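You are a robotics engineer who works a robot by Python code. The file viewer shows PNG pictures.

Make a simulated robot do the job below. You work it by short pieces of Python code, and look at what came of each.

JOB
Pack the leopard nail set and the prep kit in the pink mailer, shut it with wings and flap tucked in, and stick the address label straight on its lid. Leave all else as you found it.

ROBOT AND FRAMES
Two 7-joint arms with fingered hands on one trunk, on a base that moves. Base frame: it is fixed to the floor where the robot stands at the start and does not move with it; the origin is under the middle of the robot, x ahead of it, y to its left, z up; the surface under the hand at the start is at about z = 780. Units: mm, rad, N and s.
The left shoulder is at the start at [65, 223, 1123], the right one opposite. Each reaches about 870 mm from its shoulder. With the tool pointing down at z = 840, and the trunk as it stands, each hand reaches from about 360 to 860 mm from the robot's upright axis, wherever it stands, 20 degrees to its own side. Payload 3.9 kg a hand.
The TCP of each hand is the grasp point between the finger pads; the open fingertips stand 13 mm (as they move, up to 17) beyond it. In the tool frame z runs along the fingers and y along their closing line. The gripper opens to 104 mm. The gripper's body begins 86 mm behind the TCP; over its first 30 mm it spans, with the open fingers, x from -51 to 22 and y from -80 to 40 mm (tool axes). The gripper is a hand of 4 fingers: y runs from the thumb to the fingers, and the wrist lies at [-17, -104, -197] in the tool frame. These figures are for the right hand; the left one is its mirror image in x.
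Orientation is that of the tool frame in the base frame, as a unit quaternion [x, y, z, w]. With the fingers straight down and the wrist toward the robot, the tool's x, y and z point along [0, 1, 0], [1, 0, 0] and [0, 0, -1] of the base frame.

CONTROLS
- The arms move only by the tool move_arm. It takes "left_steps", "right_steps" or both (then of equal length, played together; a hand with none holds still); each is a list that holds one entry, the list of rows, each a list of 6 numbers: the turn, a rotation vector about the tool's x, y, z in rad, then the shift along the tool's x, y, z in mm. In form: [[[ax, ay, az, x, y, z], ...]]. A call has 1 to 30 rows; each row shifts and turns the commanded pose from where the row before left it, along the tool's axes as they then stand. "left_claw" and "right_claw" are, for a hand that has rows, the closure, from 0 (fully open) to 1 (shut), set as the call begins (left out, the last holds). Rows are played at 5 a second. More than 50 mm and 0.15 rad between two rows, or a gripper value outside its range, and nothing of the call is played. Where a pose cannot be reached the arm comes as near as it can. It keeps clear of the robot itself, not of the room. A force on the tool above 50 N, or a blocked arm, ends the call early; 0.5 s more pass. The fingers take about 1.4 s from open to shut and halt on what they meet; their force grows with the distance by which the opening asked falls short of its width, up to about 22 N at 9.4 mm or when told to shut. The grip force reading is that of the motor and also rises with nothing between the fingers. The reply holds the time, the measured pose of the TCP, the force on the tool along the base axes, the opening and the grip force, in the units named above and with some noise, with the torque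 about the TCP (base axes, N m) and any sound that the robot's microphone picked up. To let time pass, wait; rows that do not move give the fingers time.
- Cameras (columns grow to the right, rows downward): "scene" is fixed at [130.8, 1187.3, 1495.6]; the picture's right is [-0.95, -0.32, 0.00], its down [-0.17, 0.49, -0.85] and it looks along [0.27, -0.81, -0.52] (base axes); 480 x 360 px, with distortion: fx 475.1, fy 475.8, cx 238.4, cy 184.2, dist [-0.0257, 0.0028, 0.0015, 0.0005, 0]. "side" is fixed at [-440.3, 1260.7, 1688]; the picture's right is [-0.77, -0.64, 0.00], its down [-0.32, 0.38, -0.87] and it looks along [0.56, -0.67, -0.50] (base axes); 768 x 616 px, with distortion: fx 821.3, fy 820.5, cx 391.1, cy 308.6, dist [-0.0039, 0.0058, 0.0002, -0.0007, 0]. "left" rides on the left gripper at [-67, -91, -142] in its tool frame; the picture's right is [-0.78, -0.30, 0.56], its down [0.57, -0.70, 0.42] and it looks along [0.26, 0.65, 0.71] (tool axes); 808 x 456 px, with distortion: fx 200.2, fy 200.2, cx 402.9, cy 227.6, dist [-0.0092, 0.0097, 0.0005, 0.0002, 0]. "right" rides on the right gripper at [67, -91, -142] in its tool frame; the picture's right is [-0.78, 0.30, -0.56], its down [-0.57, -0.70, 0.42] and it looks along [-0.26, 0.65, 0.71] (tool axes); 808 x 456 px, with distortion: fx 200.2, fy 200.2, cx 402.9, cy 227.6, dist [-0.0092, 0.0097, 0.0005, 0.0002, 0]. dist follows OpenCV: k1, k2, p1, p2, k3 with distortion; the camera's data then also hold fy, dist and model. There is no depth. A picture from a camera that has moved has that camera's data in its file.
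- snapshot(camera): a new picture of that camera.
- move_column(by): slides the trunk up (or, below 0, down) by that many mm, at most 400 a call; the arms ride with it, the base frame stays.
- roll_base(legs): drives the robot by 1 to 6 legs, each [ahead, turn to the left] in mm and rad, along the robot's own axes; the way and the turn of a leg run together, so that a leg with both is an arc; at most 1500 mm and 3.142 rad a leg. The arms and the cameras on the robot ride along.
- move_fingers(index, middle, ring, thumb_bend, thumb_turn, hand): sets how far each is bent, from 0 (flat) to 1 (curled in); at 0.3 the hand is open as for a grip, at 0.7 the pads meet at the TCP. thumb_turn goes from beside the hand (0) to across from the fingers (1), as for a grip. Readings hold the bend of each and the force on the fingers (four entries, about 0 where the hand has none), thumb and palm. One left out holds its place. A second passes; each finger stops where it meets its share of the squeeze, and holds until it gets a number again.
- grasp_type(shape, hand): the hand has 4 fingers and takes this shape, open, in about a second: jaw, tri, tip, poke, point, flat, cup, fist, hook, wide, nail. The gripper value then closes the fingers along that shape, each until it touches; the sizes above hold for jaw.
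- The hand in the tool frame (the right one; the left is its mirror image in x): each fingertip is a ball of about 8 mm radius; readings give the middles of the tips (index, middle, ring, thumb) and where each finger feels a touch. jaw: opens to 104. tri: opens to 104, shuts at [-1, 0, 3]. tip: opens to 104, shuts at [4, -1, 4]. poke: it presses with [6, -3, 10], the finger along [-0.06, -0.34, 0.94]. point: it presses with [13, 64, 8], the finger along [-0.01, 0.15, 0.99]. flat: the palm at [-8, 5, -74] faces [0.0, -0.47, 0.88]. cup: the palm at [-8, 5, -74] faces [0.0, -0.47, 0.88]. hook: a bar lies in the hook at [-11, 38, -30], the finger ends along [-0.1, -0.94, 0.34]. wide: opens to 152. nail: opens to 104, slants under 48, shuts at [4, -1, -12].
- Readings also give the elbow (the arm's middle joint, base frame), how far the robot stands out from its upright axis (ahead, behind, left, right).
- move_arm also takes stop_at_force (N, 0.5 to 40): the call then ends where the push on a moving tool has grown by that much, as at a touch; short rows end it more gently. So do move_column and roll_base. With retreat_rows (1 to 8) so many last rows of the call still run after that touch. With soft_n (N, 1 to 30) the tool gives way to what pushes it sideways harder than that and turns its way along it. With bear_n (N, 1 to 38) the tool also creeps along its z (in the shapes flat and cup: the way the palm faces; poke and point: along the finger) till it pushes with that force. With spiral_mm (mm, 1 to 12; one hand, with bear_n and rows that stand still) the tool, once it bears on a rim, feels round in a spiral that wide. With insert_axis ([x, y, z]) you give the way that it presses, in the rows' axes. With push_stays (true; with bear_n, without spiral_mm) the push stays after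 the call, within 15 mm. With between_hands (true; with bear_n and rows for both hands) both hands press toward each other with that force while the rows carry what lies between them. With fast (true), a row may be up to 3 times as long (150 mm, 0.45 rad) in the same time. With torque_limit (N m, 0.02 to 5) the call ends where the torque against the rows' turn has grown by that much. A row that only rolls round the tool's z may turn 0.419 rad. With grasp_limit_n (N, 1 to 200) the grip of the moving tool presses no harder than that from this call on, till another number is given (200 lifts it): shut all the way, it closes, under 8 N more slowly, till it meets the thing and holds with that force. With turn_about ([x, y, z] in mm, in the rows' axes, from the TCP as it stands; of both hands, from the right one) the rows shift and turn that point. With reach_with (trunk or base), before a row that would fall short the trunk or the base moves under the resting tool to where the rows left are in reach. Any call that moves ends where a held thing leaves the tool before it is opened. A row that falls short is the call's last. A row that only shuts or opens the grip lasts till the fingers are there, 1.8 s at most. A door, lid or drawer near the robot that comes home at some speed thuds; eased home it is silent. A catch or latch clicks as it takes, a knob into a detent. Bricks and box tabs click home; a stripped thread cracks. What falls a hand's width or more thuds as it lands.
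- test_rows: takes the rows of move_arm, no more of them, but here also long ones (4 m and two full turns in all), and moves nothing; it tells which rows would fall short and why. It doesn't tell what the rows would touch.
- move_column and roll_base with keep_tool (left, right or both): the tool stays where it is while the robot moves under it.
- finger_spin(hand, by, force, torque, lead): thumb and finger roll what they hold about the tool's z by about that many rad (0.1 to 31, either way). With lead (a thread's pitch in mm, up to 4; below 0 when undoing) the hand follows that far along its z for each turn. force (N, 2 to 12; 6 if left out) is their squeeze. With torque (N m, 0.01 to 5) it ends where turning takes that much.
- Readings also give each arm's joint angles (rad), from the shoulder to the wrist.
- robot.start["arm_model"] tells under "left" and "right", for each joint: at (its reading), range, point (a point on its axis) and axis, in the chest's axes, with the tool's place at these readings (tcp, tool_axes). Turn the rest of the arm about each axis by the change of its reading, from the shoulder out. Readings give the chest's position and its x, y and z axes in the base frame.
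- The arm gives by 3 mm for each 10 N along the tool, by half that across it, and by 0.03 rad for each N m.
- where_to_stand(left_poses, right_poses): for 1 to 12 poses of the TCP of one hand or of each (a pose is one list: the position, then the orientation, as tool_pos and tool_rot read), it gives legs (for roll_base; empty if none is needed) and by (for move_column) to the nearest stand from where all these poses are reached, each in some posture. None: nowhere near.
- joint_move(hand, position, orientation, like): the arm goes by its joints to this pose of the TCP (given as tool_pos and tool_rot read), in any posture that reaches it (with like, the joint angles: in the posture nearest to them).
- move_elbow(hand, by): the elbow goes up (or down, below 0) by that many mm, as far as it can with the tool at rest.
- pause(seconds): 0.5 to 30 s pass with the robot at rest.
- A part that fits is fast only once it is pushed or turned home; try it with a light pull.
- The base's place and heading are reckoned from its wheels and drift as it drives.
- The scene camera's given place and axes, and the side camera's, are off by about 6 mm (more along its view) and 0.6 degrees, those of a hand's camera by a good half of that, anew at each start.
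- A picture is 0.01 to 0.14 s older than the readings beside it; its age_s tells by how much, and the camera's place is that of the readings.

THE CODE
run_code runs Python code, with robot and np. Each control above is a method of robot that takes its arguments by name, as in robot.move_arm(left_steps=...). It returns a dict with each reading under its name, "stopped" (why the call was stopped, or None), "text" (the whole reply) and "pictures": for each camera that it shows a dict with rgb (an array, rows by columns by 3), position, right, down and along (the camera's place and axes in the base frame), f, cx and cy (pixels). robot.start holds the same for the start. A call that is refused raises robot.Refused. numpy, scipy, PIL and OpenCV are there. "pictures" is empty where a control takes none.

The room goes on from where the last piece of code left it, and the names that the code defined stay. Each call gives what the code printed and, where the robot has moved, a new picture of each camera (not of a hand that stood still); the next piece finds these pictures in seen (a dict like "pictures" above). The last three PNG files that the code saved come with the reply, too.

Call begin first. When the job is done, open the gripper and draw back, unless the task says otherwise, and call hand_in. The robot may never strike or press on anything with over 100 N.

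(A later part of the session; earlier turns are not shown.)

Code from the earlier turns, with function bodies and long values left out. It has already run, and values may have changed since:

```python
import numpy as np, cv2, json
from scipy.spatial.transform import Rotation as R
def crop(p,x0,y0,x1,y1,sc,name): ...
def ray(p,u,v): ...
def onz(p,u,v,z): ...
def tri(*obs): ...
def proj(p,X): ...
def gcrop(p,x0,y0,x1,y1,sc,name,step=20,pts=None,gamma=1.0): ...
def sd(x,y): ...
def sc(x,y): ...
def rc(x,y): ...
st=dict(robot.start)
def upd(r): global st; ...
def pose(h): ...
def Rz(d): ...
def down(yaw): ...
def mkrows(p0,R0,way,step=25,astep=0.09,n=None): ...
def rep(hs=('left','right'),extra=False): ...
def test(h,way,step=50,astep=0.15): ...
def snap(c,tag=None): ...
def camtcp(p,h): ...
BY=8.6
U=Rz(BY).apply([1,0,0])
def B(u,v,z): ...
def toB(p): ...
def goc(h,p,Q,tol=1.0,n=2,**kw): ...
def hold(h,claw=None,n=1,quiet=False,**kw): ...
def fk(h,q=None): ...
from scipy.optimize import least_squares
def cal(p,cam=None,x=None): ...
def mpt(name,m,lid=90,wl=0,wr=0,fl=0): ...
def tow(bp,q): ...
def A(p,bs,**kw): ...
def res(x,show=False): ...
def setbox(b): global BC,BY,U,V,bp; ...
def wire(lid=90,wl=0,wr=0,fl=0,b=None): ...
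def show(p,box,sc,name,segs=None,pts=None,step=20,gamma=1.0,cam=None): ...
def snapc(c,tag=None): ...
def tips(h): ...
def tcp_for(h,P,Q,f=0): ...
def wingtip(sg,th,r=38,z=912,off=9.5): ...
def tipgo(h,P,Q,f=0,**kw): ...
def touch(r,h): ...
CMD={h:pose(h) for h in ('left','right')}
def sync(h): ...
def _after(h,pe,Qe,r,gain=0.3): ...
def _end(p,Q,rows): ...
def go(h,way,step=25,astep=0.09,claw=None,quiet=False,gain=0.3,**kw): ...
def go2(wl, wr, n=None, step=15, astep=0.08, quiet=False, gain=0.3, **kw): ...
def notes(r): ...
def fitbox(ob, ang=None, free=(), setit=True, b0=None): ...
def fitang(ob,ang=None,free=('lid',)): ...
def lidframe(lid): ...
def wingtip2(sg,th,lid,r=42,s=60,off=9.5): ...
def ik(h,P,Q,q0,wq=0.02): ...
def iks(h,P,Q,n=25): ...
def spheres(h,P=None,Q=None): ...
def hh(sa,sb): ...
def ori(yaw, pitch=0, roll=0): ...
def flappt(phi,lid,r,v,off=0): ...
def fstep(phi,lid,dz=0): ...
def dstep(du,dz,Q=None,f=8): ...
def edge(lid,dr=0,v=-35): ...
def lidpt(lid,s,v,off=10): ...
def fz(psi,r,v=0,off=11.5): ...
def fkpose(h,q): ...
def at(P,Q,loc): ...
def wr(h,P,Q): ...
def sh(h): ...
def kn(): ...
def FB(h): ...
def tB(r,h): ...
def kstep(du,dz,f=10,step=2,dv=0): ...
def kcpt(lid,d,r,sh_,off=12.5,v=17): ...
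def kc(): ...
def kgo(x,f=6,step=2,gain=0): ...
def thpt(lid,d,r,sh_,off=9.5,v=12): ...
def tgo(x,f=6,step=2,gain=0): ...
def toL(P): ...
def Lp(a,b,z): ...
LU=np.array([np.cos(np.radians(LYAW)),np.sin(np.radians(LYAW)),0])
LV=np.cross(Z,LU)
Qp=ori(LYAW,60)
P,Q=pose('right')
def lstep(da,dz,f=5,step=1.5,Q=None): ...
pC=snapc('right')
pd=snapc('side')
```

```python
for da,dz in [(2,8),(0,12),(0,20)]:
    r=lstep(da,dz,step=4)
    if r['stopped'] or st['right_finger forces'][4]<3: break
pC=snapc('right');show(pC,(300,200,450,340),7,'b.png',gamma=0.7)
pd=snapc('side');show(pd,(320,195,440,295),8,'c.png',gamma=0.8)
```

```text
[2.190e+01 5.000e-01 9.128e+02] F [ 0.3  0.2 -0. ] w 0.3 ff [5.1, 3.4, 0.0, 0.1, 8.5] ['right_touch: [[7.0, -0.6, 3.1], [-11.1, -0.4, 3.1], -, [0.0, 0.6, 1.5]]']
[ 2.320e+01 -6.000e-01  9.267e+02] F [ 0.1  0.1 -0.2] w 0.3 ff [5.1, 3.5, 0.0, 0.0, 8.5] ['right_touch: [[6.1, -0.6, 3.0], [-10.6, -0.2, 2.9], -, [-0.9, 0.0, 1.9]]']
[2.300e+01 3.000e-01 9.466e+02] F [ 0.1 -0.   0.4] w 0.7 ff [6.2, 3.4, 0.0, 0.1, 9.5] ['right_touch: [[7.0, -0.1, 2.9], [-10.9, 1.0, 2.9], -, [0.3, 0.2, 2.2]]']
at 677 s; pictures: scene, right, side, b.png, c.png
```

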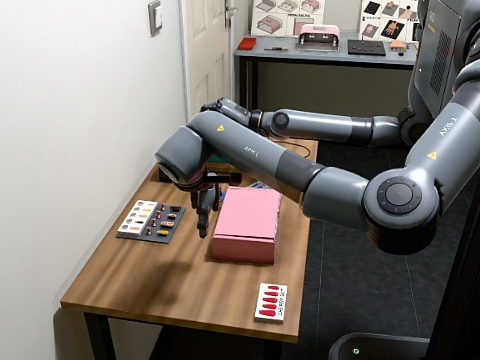

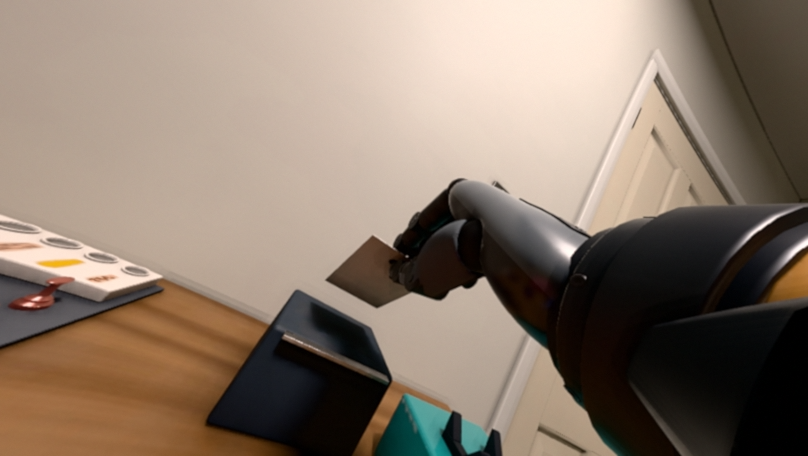

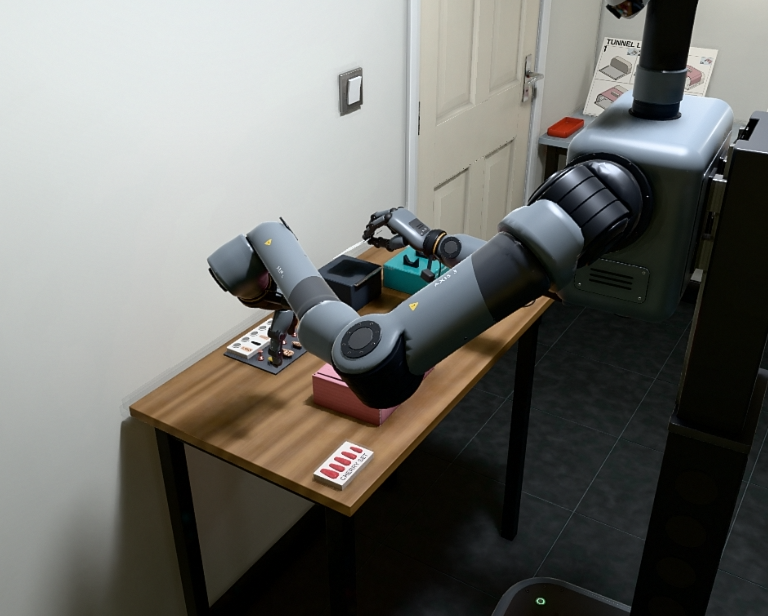

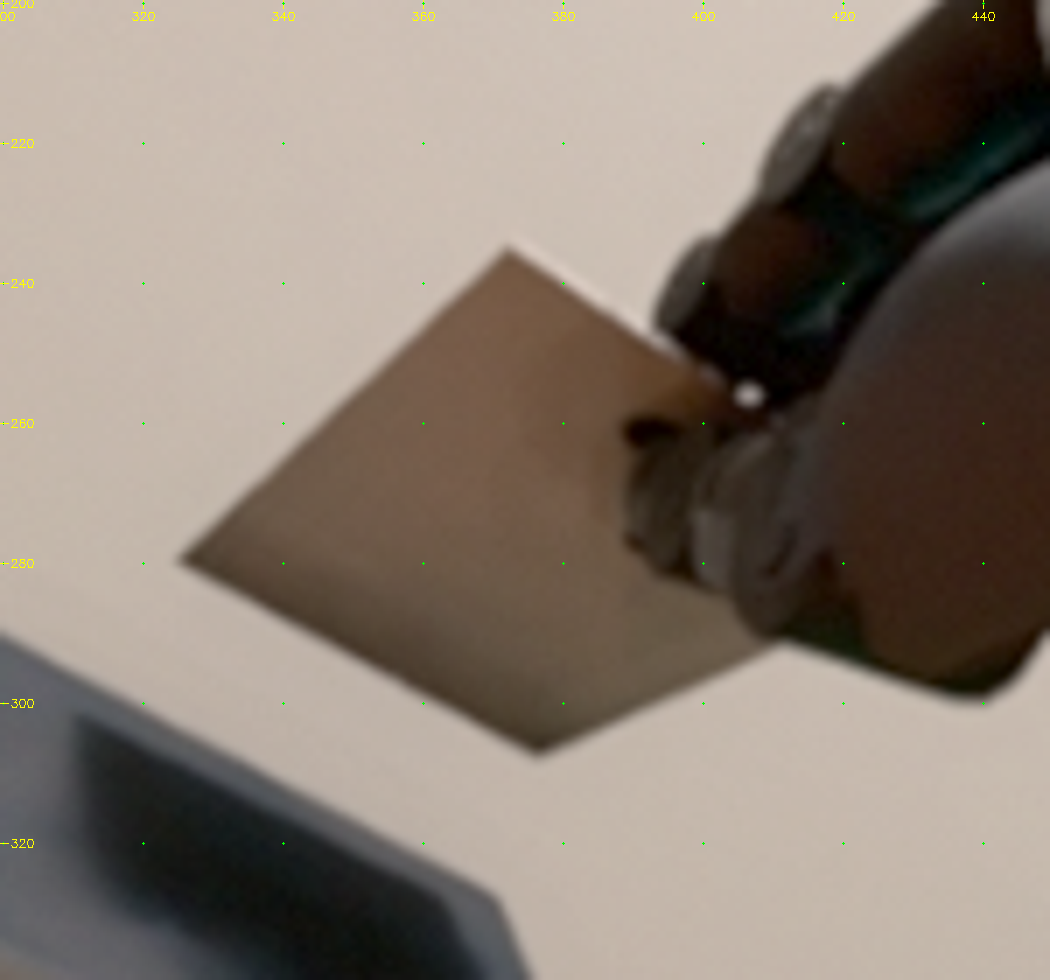

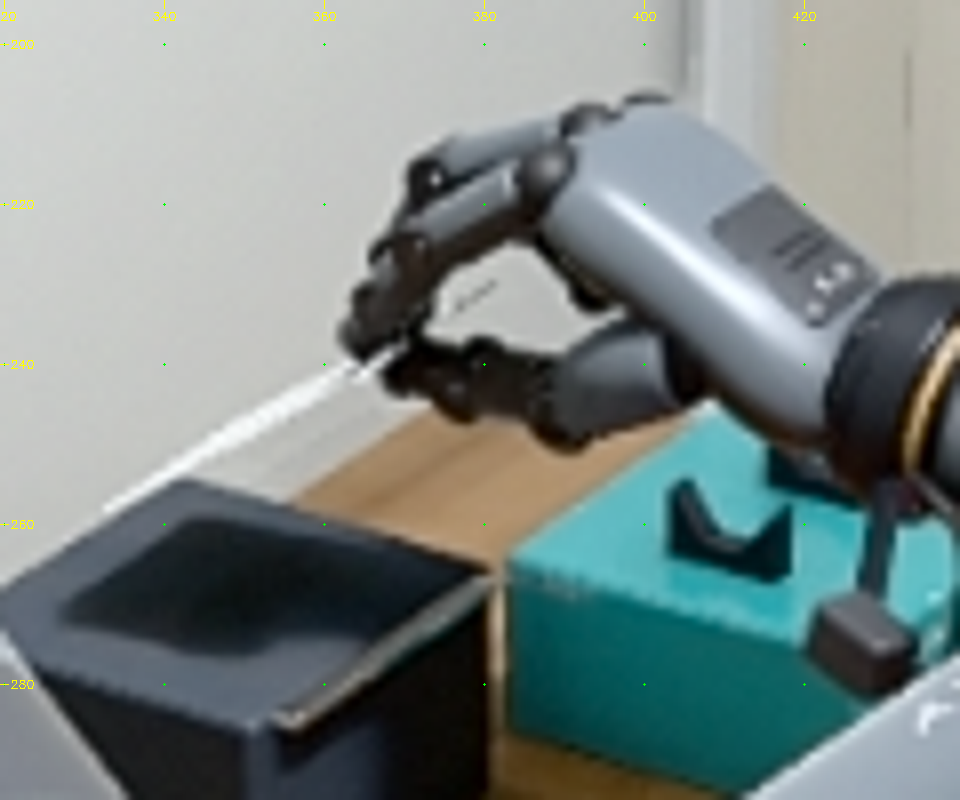

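```python
LLn,LWd=115.5,78.0
def labpts(x):
    # label frame in the tool frame: origin mid near edge; columns: left, up-normal, length
    Rl=R.from_rotvec(x[3:6]);o=np.array(x[:3])
    return {k:o+Rl.apply([sx*LWd/2,0,l]) for k,(sx,l) in dict(nL=(1,0),nR=(-1,0),fL=(1,LLn),fR=(-1,LLn)).items()},Rl
def fitlab(pic,P,Q,corn,edges,x0=None):
    q=cal(pic)
    def f(x):
        pts,Rl=labpts(x);uv={k:proj(q,P+Q.apply(v))[0] for k,v in pts.items()};r=[]
        for k,p_ in corn.items(): r+=list(uv[k]-p_)
        for (a,b),p_ in edges:
            d=uv[b]-uv[a];n=np.array([-d[1],d[0]])/np.linalg.norm(d);r.append((np.array(p_)-uv[a])@n)
        r.append(0.7*(np.array([0,0,2.7])-x[:3])@Rl.apply([0,1,0]))
        return r
    s_=least_squares(f,x0 if x0 is not None else [0,0,-10,0,0,0]);print(s_.x[:3].round(1),np.degrees(s_.x[3:]).round(1),np.round(s_.fun,1));return s_.x
P,Q=pose('right')
XL=fitlab(pC,P,Q,dict(nL=(372,234.5),fL=(324.6,279.5),fR=(376.3,307.7)),[(('nL','nR'),(401,252.8)),(('fR','nR'),(410,291.3))])
print({k:v.round(1) for k,v in labpts(XL)[0].items()})
Qb=ori(BY,62)
w3=[(Lp(-60,0,955),Qp),(B(-10,-130,955),Qb),(B(-45,-40,950),Qb),(B(-45,0,935),Qb)]
test('right',w3)
for P_,Q_ in w3: print(hh(spheres('left'),spheres('right',P_,Q_)))
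```

```text
[ -0.6   3.1 -11.8] [ 5.7  1.2 -2.9] [-0.1 -0.2 -1.3 -0.2  1.  -0.6 -0.3 -1.3 -1.1]
{'nL': array([ 38.3,   1.1, -12.7]), 'nR': array([-39.6,   5. , -10.9]), 'fL': array([ 40.4, -10.4, 102.2]), 'fR': array([-37.5,  -6.4, 104. ])}
every row is in reach
right fingertips at the last pose, as now bent (base frame): [[371.0, 278.0, 938.0], [375.0, 261.0, 938.0], [316.0, 230.0, 961.0], [367.0, 270.0, 928.0]]
(299, (10, 8))
(241, (10, 10))
(171, (10, 10))
(138, (10, 10))
at 677 s; pictures: scene, side
```

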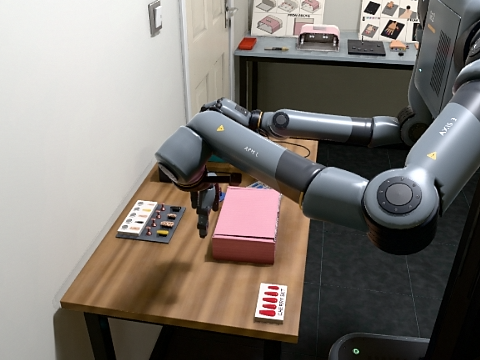

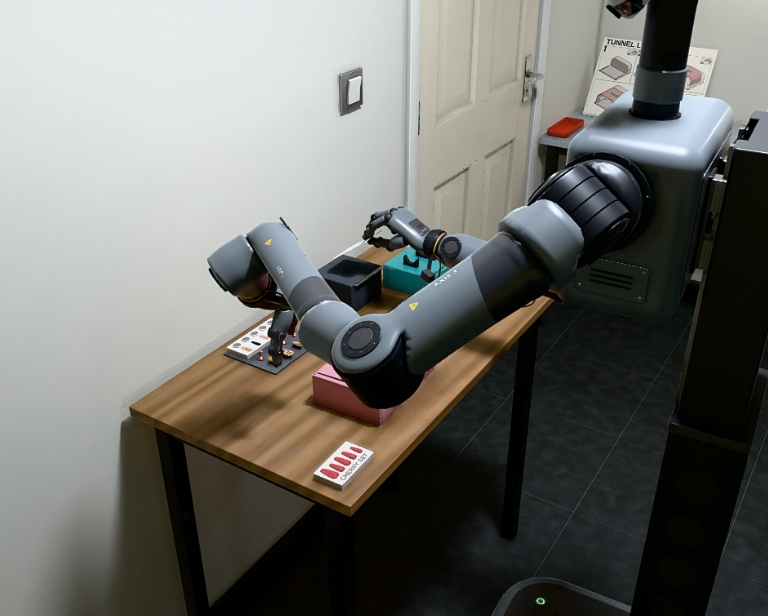

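```python
r=go('right',w3,step=14,astep=0.04)
hold('right',n=4)
pr=snapc('right');pl=snapc('left');ps=snapc('scene')
show(pr,(230,190,470,400),4,'a.png',gamma=0.8)
show(pl,(370,60,590,280),5,'b.png')
show(ps,(191,149,321,269),8,'c.png')
```

```text
> right_touch: [[7.2, 0.4, 3.3], [-10.5, 0.1, 3.5], -, [0.1, 0.0, 2.1]]
right pos [367.6 271.3 936.1] z [ 0.87  0.16 -0.47] y [0.46 0.08 0.88] F [0.6, -0.7, 0.4] w 0.6 g 11.8 ff [5.5, 3.1, 0.0, 0.0, 8.5, 0.1]
   > right_touch: [[6.3, 0.6, 3.1], [-10.7, 0.5, 3.1], -, [0.0, -0.2, 1.4]]
right pos [367.7 271.3 936.1] z [ 0.87  0.17 -0.47] y [0.46 0.08 0.88] F [0.4, -0.4, 0.1] w 0.6 g 11.9 ff [5.5, 3.4, 0.0, 0.1, 9.0, 0.1]
   tips [[6.2, 5.2, 4.2], [-11.1, 5.1, 3.5], [-30.6, -4.3, -64.4], [0.5, -6.8, 1.5]] bend [0.71, 0.71, 1.0, 0.71, 1.0] q [-0.62, -0.026, -0.813, 1.962, 0.815, 0.607, -1.232] elbow [-102.1, -7.6, 1039.6]
at 684 s; pictures: scene, right, side, a.png, b.png, c.png
```

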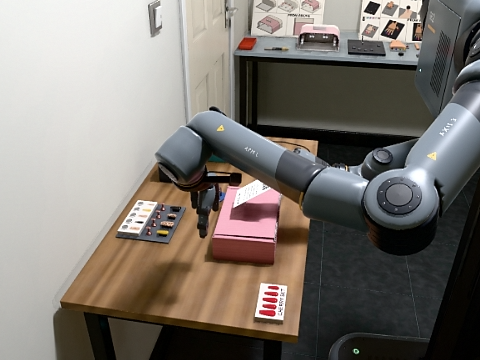

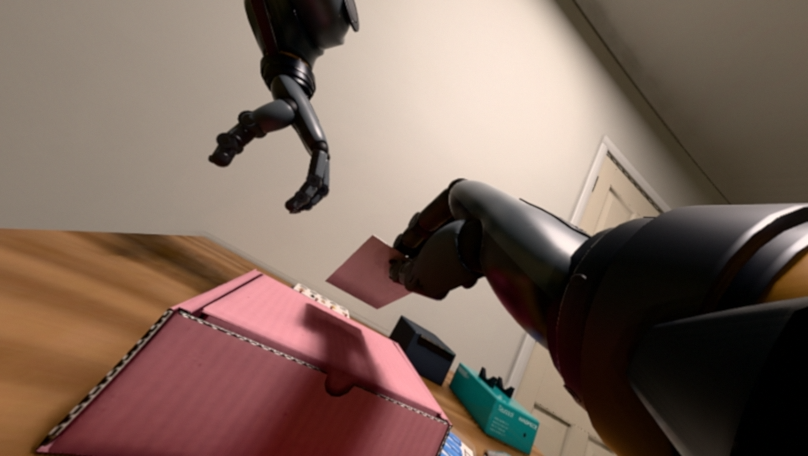

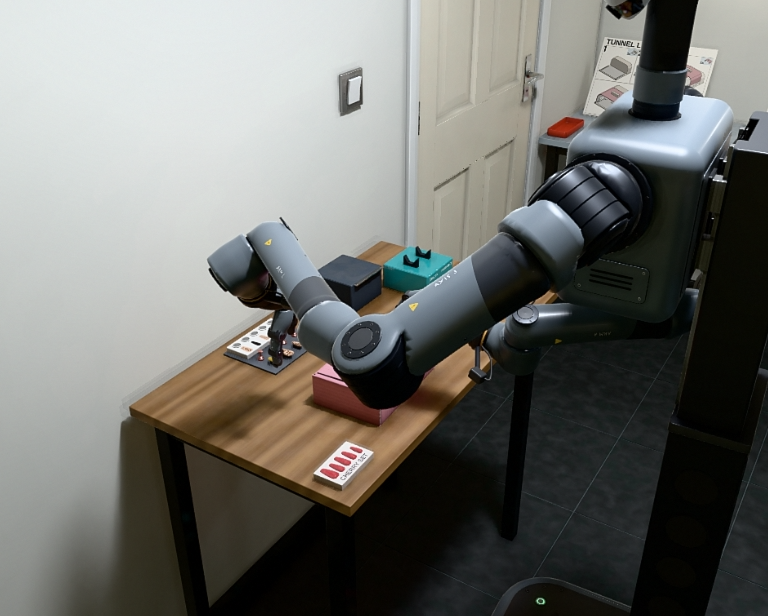

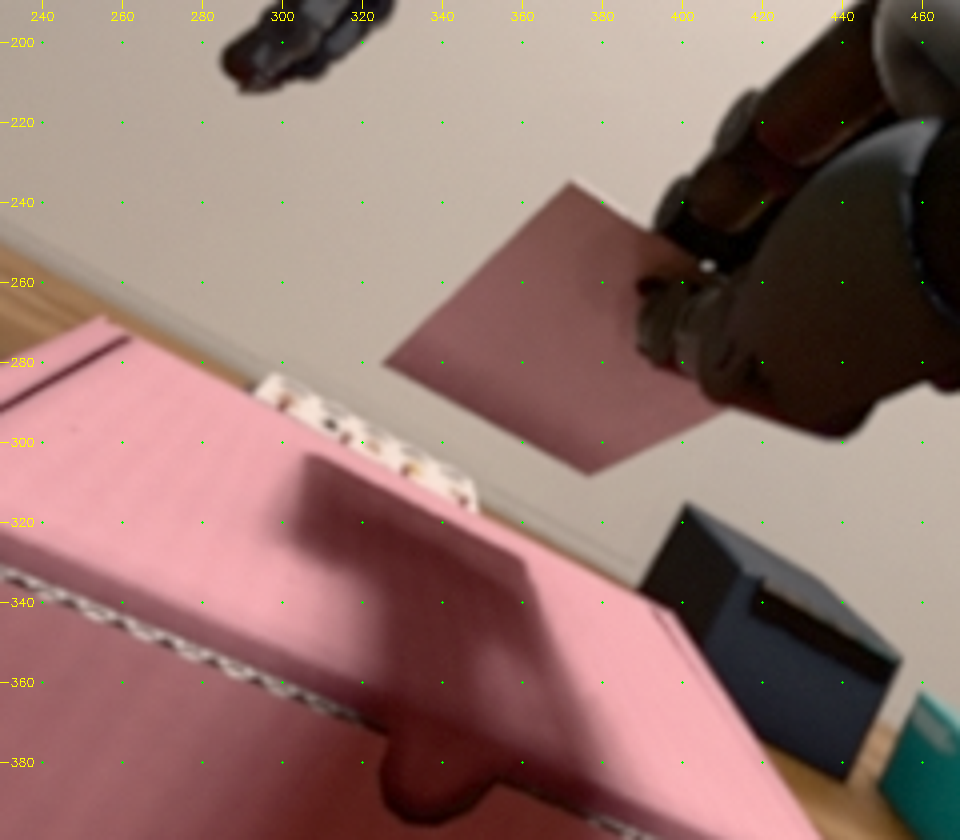

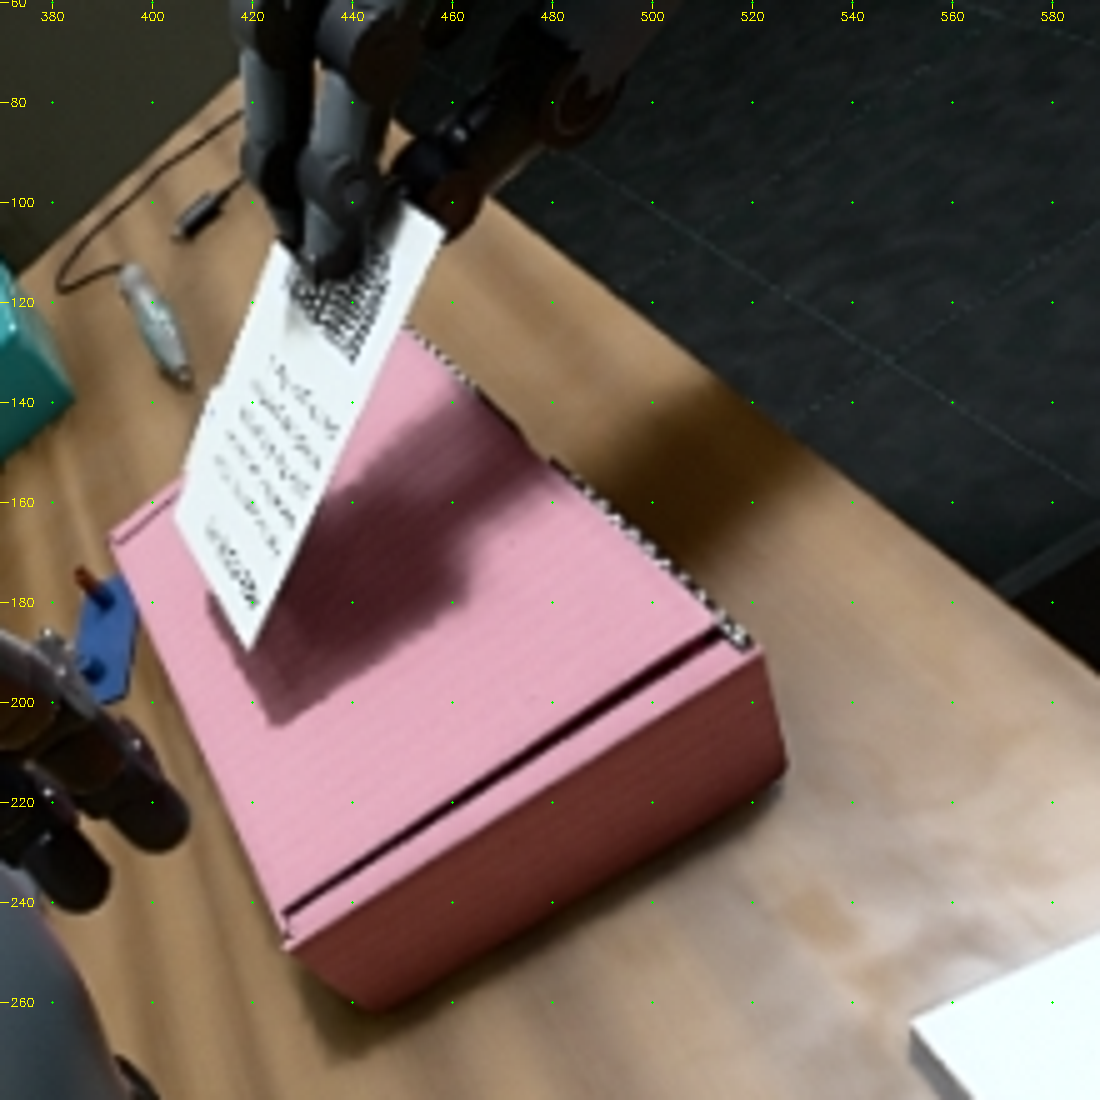

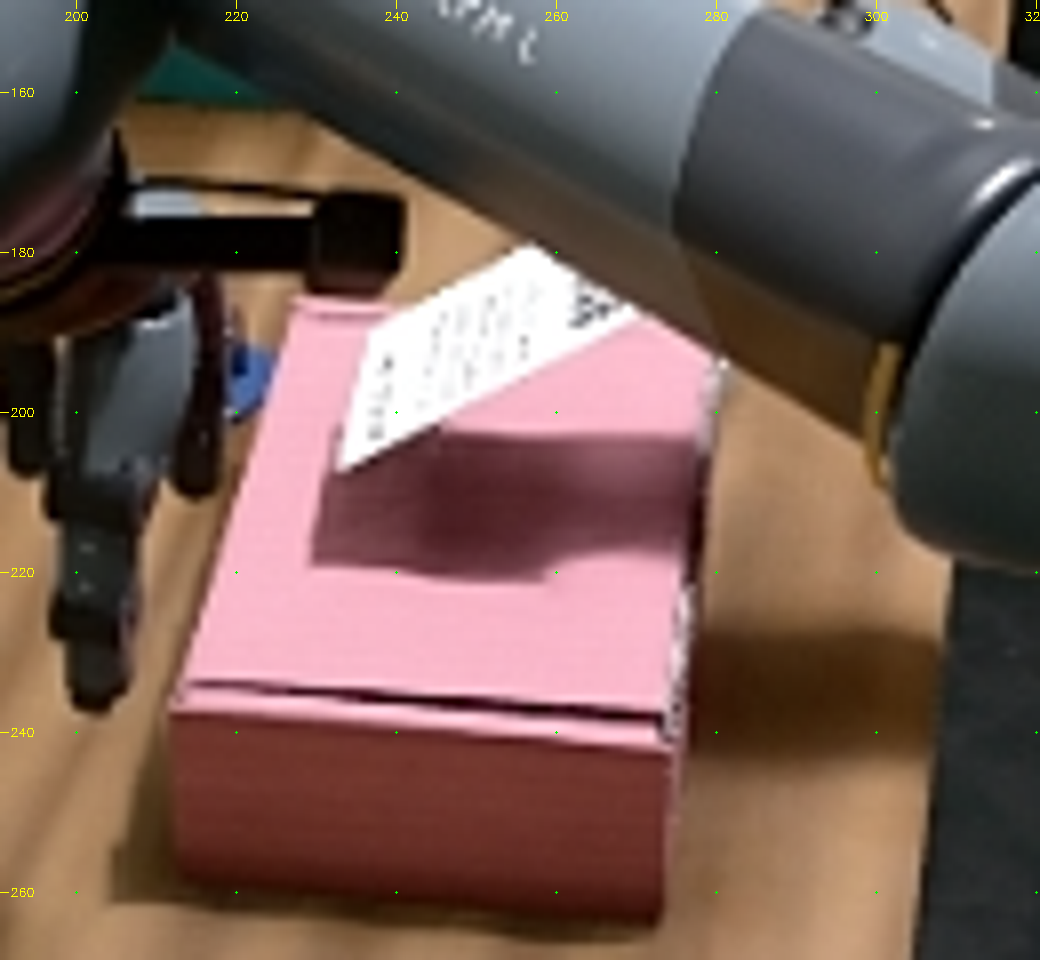

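```python
show(pr,(140,260,280,360),7,'a.png',gamma=0.8)
show(pr,(350,320,490,456),7,'b.png',gamma=0.8)
```

```text
at 684 s; pictures: a.png, b.png
```

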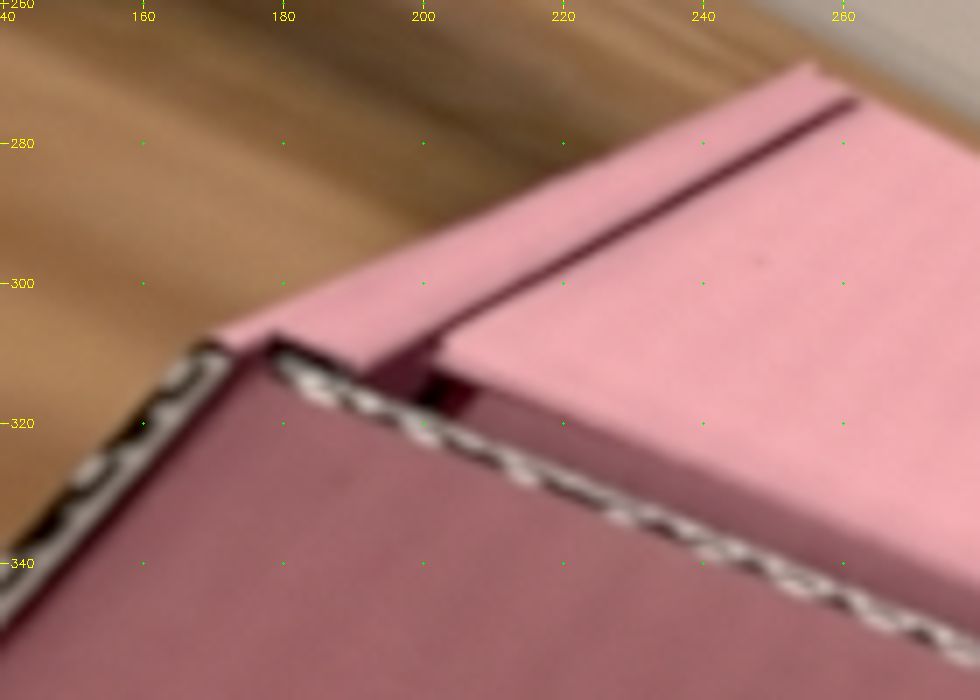

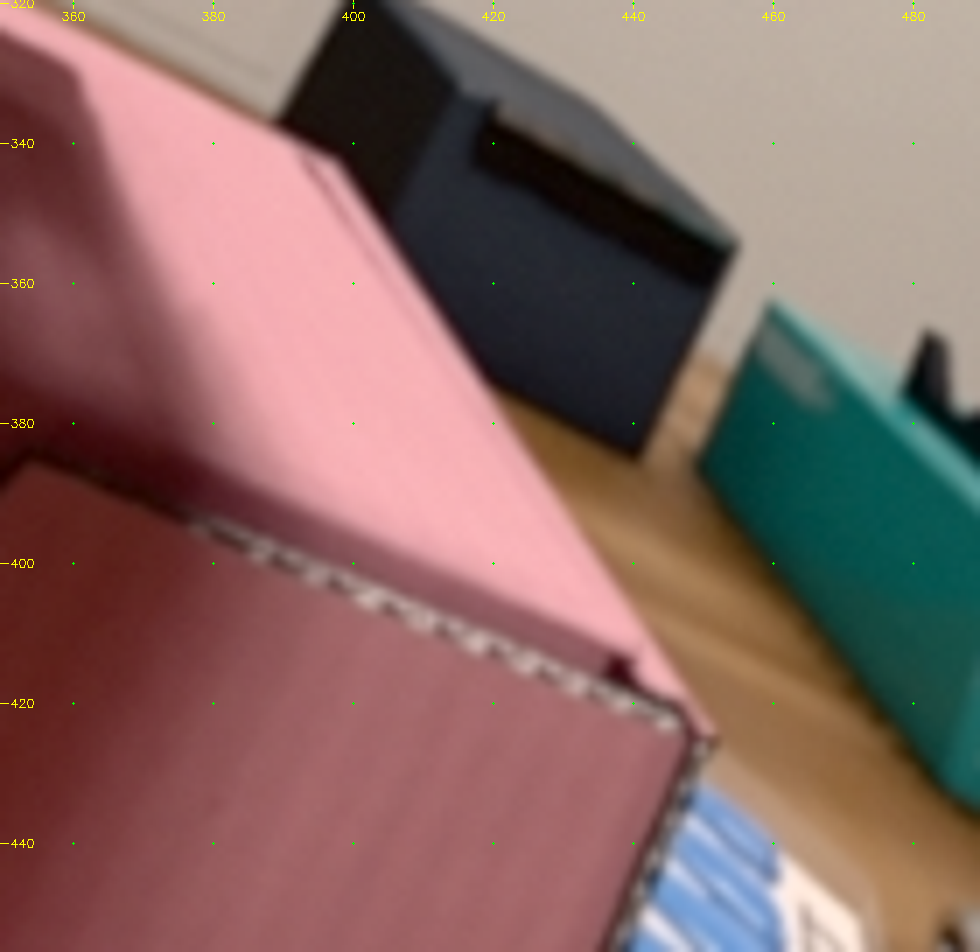

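```python
oL=(pl,dict(FL=(522.3,190.3),BL=(425.8,248.6),BR=(391.3,167),FbL=(527,214.5),BbL=(444.5,262)))
oS=(ps,dict(FL=(274.3,242),BL=(211.8,237),BR=(227,185.7),FbL=(273.5,264),BbL=(213,258.7)))
oR=(pr,dict(BL=(255.5,268.5),BR=(398,342),FL=(169,308),FR=(452.3,425),FbL=(36,451)))
for o in (oL,oS,oR): fitbox([o],setit=False)
fitbox([oL,oS,oR])
print('lid corners from right cam', toB(tri((cal(pr),202.5,312.5),(cal(pl),512.5,184.5))[0]),tri((cal(pr),202.5,312.5),(cal(pl),512.5,184.5))[1])
print('FL',toB(tri((cal(pr),169,308),(cal(pl),522.3,190.3))[0]),'BL',toB(tri((cal(pr),255.5,268.5),(cal(pl),425.8,248.6))[0]),'lid BL',toB(tri((cal(pr),262.5,274.5),(cal(pl),426,241.7))[0]))
P,Q=pose('right')
for k,v in labpts(XL)[0].items(): 
    X=P+Q.apply(v);print(k,toB(X).round(1),proj(cal(pl),X)[0].round(1),proj(cal(ps),X)[0].round(1),proj(cal(pr),X)[0].round(1))
for k,a,b,c in [('fL',(324.7,280),(419.3,190),(232.5,207.8)),('fR',(376.3,308),(404.2,162.8),(236.5,190.8)),('nL',(372,234.7),(458.8,105.8),None)]:
    ob=[(cal(pr),*a),(cal(pl),*b)]+([(cal(ps),*c)] if c else [])
    X,e=tri(*ob);print(k,toB(X).round(1),e,Q.inv().apply(X-P).round(1))
```

```text
box [412.9 280.9  10.2] {'lid': 90.0, 'wl': 0.0, 'wr': 0.0, 'fl': 0.0} res 0.7 0.4
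box [415.7 284.1  11. ] {'lid': 90.0, 'wl': 0.0, 'wr': 0.0, 'fl': 0.0} res 0.5 0.3
box [419.3 280.6  11.5] {'lid': 90.0, 'wl': 0.0, 'wr': 0.0, 'fl': 0.0} res 4.9 1.8
box [418.4 279.8  11.1] {'lid': 90.0, 'wl': 0.0, 'wr': 0.0, 'fl': 0.0} res 5.0 1.9
lid corners from right cam [-69.9  99.2 846.1] [2.0, 2.0]
FL [-73.  112.7 843.8] BL [ 66.5 111.1 844.8] lid BL [ 62.4 100.4 843.5]
nL [-61.8  39.8 943.2] [456.2 105.5] [274.  185.1] [372.1 232. ]
nR [-58.9 -38.1 945.4] [427.9  86.5] [275.1 167.2] [440.8 276.9]
fL [ 34.3  41.6 879.2] [415.9 191.1] [231.6 206.2] [323.3 277.5]
fR [ 37.2 -36.4 881.4] [399.3 163.7] [235.1 187.8] [377.1 305.4]
fL [ 31.1  40.2 876.2] [2.2, 1.5, 2.2] [ 39.  -14.5 100.8]
fR [ 31.4 -33.8 877.6] [1.8, 1.8, 3.0] [-35.  -12.5 100.7]
nL [-64.4  39.2 940.8] [0.3, 0.3] [ 37.7  -2.2 -13.8]
at 684 s; pictures: none, as the robot has not moved
```

```python
setbox([416.5,281.0,10.9])
r=upd(robot.grasp_type(shape='tip',hand='left'))
sync('left');hold('left',claw=1.0,n=8,grasp_limit_n=8)
Qv=down(BY-88)
r=go('left',[(B(70,110,905),Qv)],step=10)
XL2=np.array([0.3,0.8,-12.8,np.radians(6.5),np.radians(0.8),np.radians(-2.0)])
lp,Rl=labpts(XL2);FM=(lp['fL']+lp['fR'])/2
def labpose(u,v,z,pitch,dyaw=0):
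    # tool pose that puts the middle of the far edge at B(u,v,z), label level sideways and square to the box
    Ql=ori(BY+dyaw,pitch-6.5); Qt_=Ql*Rl.inv()
    return B(u,v,z)-Qt_.apply(FM),Qt_
P_,Q_=labpose(57,0,853,70)
print(toB(P_),{k:toB(P_+Q_.apply(v)).round(1) for k,v in lp.items()})
test('right',[(P_,Q_),(P_+[0,0,-35]-8*U,Q_)])
print(hh(spheres('left'),spheres('right',P_,Q_)))
```

```text
> right_touch: [[7.1, 0.6, 3.1], [-10.5, 1.5, 2.8], -, [0.2, 0.5, 2.0]]
left pos [450.1 457.8 936. ] z [-0. -0. -1.] y [ 0.22 -0.97  0.  ] F [0.1, 0.0, 0.0] w 0.1 g 8.3 ff [0.0, 0.0, 0.0, 0.0, 0.0, 0.0]
   tips [[-7.1, 2.1, 3.8], [11.4, -2.1, -57.0], [30.3, -4.8, -63.7], [2.6, -6.4, 1.8]] bend [0.71, 1.0, 1.0, 0.71, 1.0] q [0.604, 0.852, -0.625, 1.658, 1.555, -1.276, -0.962] elbow [97.9, 638.3, 1146.4]
   > right_touch: [[6.4, 0.1, 3.2], [-11.3, 0.8, 2.5], -, [0.2, 0.2, 1.5]]
left pos [464.8 402.8 903.9] z [-0. -0. -1.] y [ 0.22 -0.97  0.  ] F [0.8, 0.2, 0.3] w 0.1 g 8.3 ff [0.0, 0.0, 0.0, 0.1, 0.1, 0.0]
[-3.460e+01 -5.000e-01  8.994e+02] {'nL': array([-46.4,  39. , 904.5]), 'nR': array([-46.4, -39. , 904.5]), 'fL': array([ 57.,  39., 853.]), 'fR': array([ 57., -39., 853.])}
every row is in reach
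right fingertips at the last pose, as now bent (base frame): [[379.0, 280.0, 868.0], [381.0, 262.0, 868.0], [319.0, 232.0, 881.0], [374.0, 273.0, 857.0]]
(111, (9, 10))
at 693 s; pictures: scene, left, side
```

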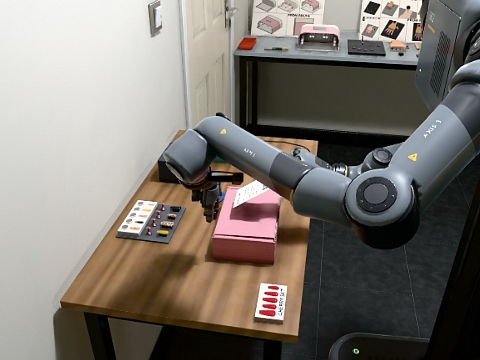

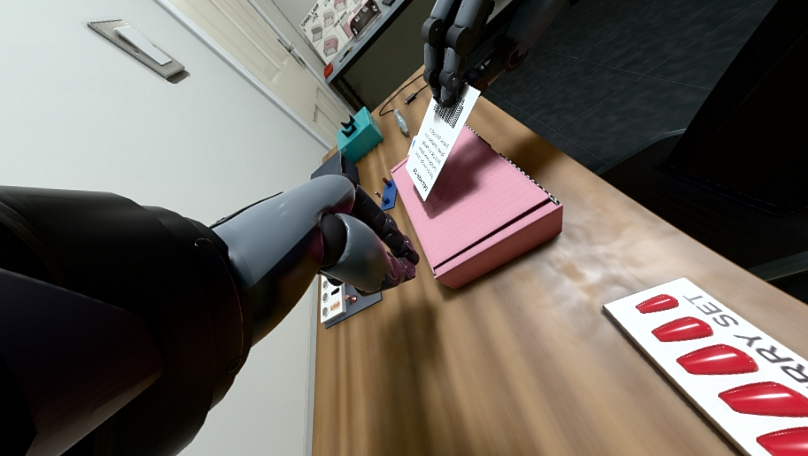

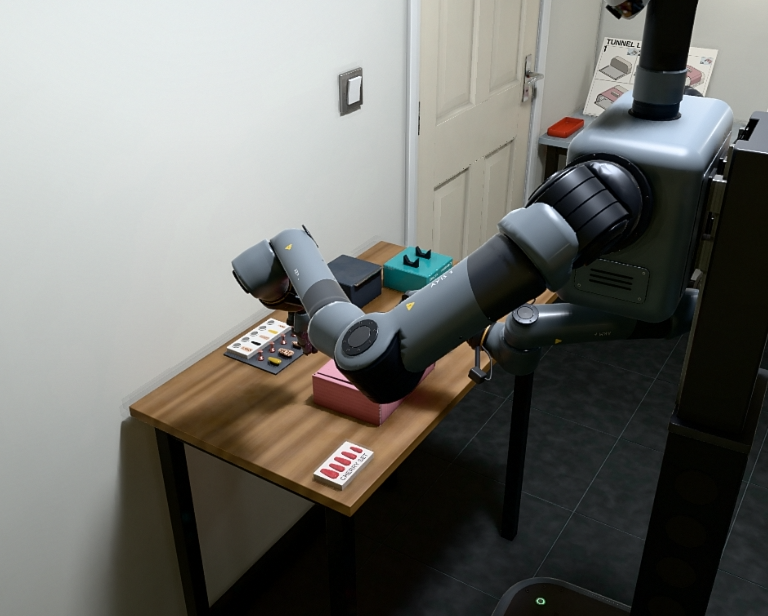

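```python
r=go('right',[(P_,Q_)],step=6,astep=0.03,stop_at_force=3,gain=0.6)
r=go('right',[(P_,Q_)],step=6,astep=0.03,quiet=True)
hold('right',n=4,quiet=True)
P,Q=pose('right');print({k:toB(P+Q.apply(v)).round(1) for k,v in lp.items()})
pr=snapc('right');pl=snapc('left');ps=snapc('scene')
show(pr,(230,190,470,400),4,'a.png',gamma=0.8)
show(pl,(380,110,570,290),6,'b.png',step=10)
show(ps,(201,169,301,269),10,'c.png',step=10)
```

```text
> right_touch: [[7.1, 0.0, 2.9], [-10.5, -0.3, 2.4], -, [1.4, 0.6, 1.6]]
right pos [382.9 274.9 898.4] z [ 0.93  0.16 -0.34] y [0.34 0.04 0.94] F [-0.7, -0.5, 0.2] w 0.9 g 11.9 ff [5.3, 2.9, 0.0, 0.0, 8.3, 0.1]
{'nL': array([-47.7,  38. , 903.7]), 'nR': array([-47.2, -39.9, 904. ]), 'fL': array([ 55.7,  38.5, 852.3]), 'fR': array([ 56.2, -39.5, 852.6])}
at 696 s; pictures: scene, right, side, a.png, b.png, c.png
```

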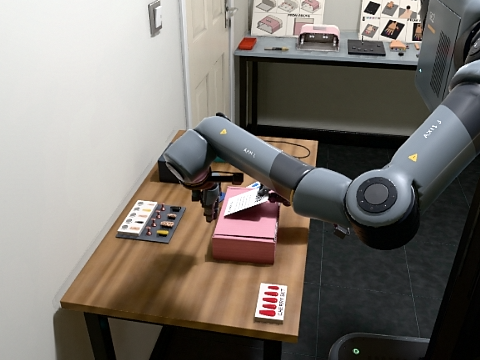

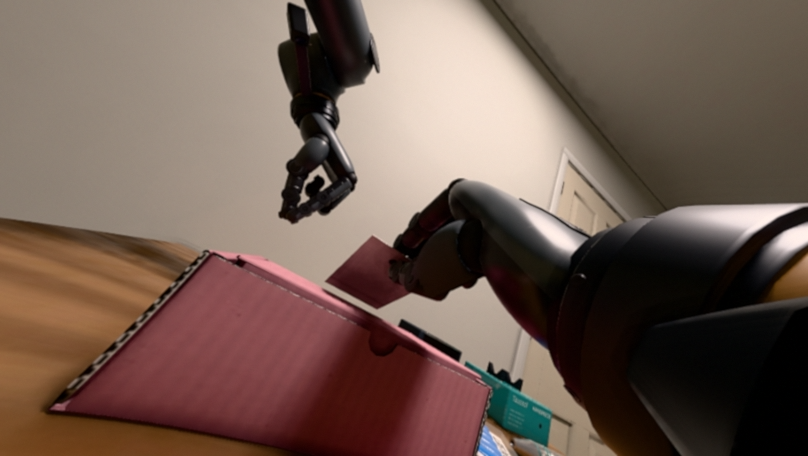

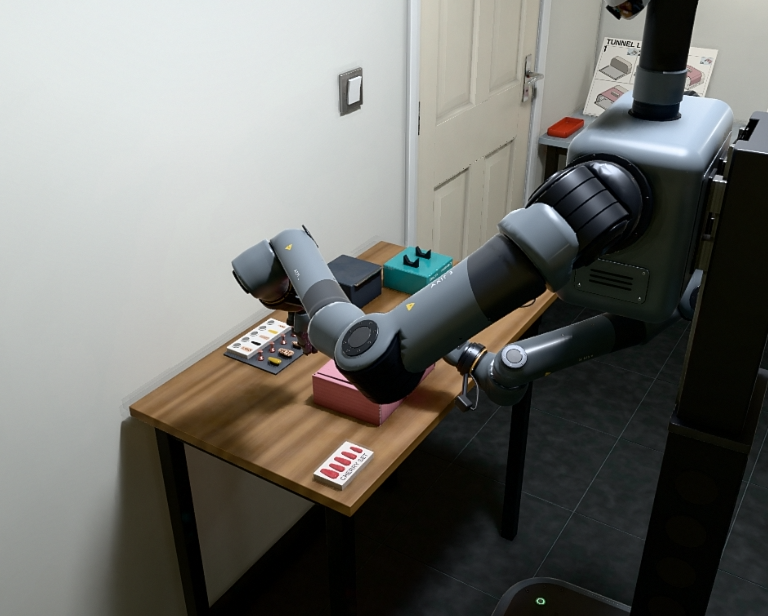

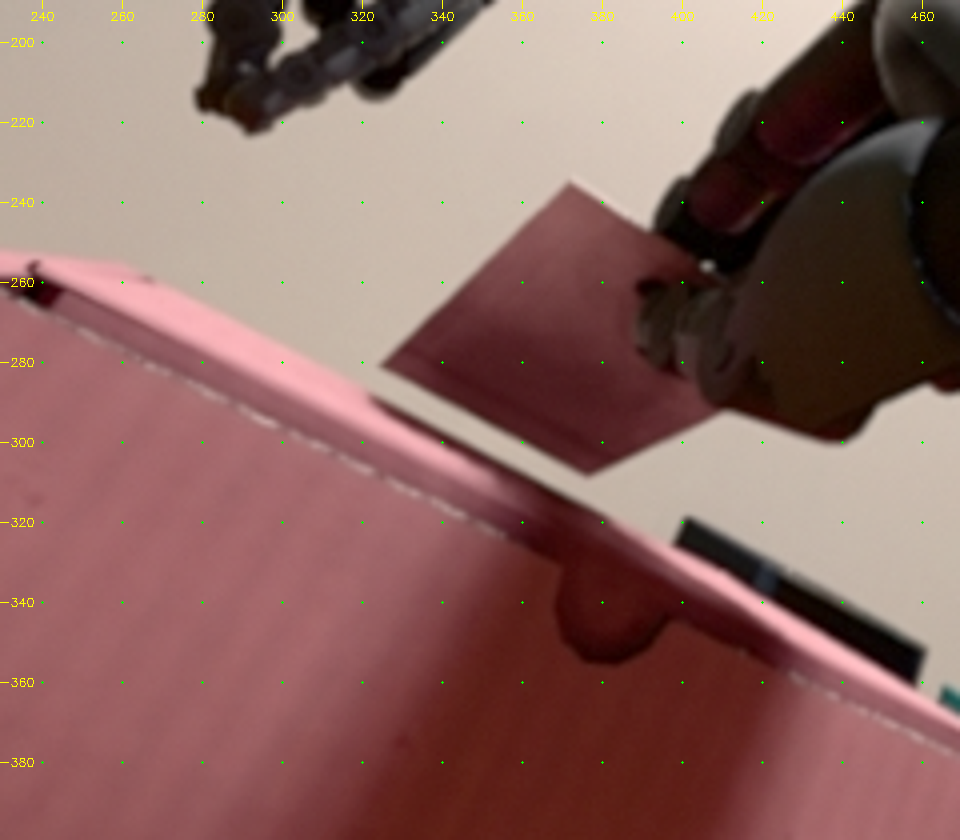

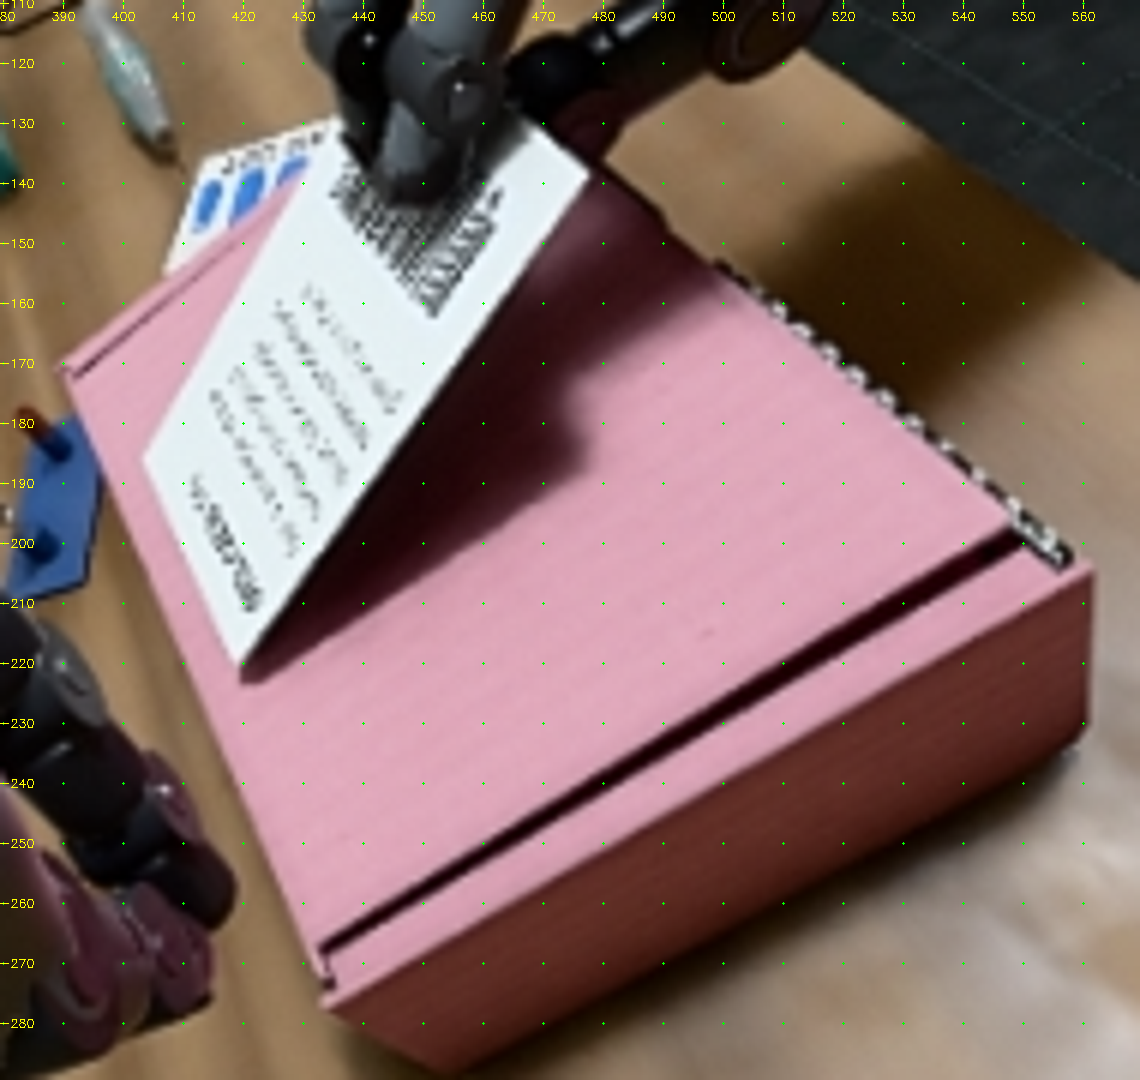

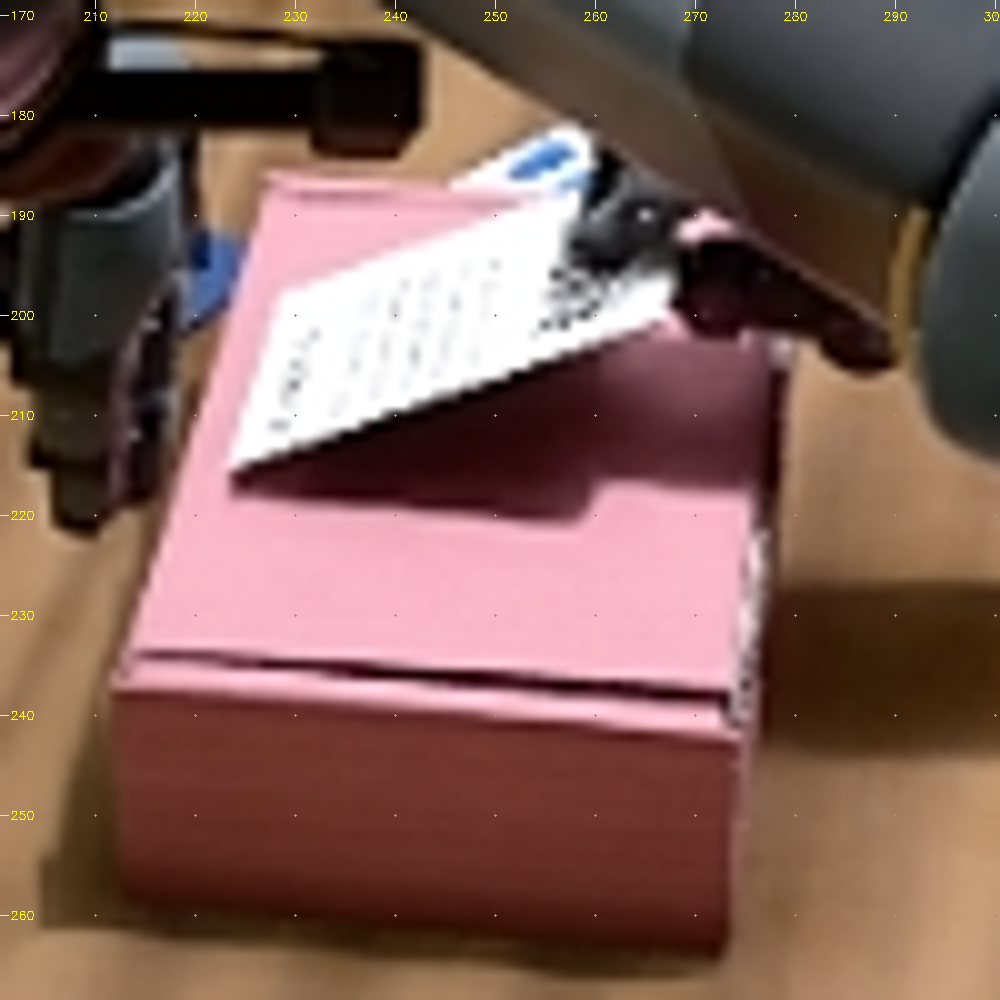

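```python
def rel(pic,lidc,pts,z0=843.5):
    q=cal(pic);Lq={k:onz(q,*uv,z) for k,(uv,z) in lidc.items()}
    vv=Lq['rl']-Lq['rr'];vv[2]=0;w=np.linalg.norm(vv);vv/=w
    uu=Lq['rl']-Lq['fl'];uu[2]=0;l=np.linalg.norm(uu);uu/=l
    o=(Lq['rl']+Lq['rr'])/2-uu*l/2
    A=np.linalg.inv(np.array([uu[:2],vv[:2]]).T)
    print('lid w,l',round(w,1),round(l,1),'angle',round(np.degrees(np.arccos(uu@vv)),1))
    out={k:(A@(onz(q,*uv,z)-o)[:2]).round(1) for k,(uv,z) in pts.items()};print(out);return out
for h_ in (5,8,11):
    print('gap',h_)
    rel(pl,dict(rl=((432.8,267),843.5),rr=((391.8,173),843.5),fl=((548,196.7),846)),dict(fL=((419.3,220.3),843.5+h_),fR=((403.3,185.7),843.5+h_),nL=((478,138.7),843.5+h_+51.5)))
    rel(ps,dict(rl=((213.3,233.3),843.5),rr=((226.8,188),843.5),fl=((273.3,237.3),846)),dict(fL=((223.3,215.5),843.5+h_),fR=((228.4,198.2),843.5+h_)))
```

```text
gap 5
lid w,l 195.0 132.6 angle 89.8
{'fL': array([56.2, 32.9]), 'fR': array([ 55.9, -43.9]), 'nL': array([-46.2,  33.3])}
lid w,l 196.2 135.8 angle 90.0
{'fL': array([55.5, 33.2]), 'fR': array([ 55. , -42.8])}
gap 8
lid w,l 195.0 132.6 angle 89.8
{'fL': array([55.4, 35.4]), 'fR': array([ 55.1, -40.2]), 'nL': array([-45.2,  36.8])}
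lid w,l 196.2 135.8 angle 90.0
{'fL': array([54.8, 37.4]), 'fR': array([ 54.3, -38.2])}
gap 11
lid w,l 195.0 132.6 angle 89.8
{'fL': array([54.6, 38. ]), 'fR': array([ 54.3, -36.4]), 'nL': array([-44.1,  40.3])}
lid w,l 196.2 135.8 angle 90.0
{'fL': array([54. , 41.6]), 'fR': array([ 53.6, -33.6])}
at 696 s; pictures: none, as the robot has not moved
```

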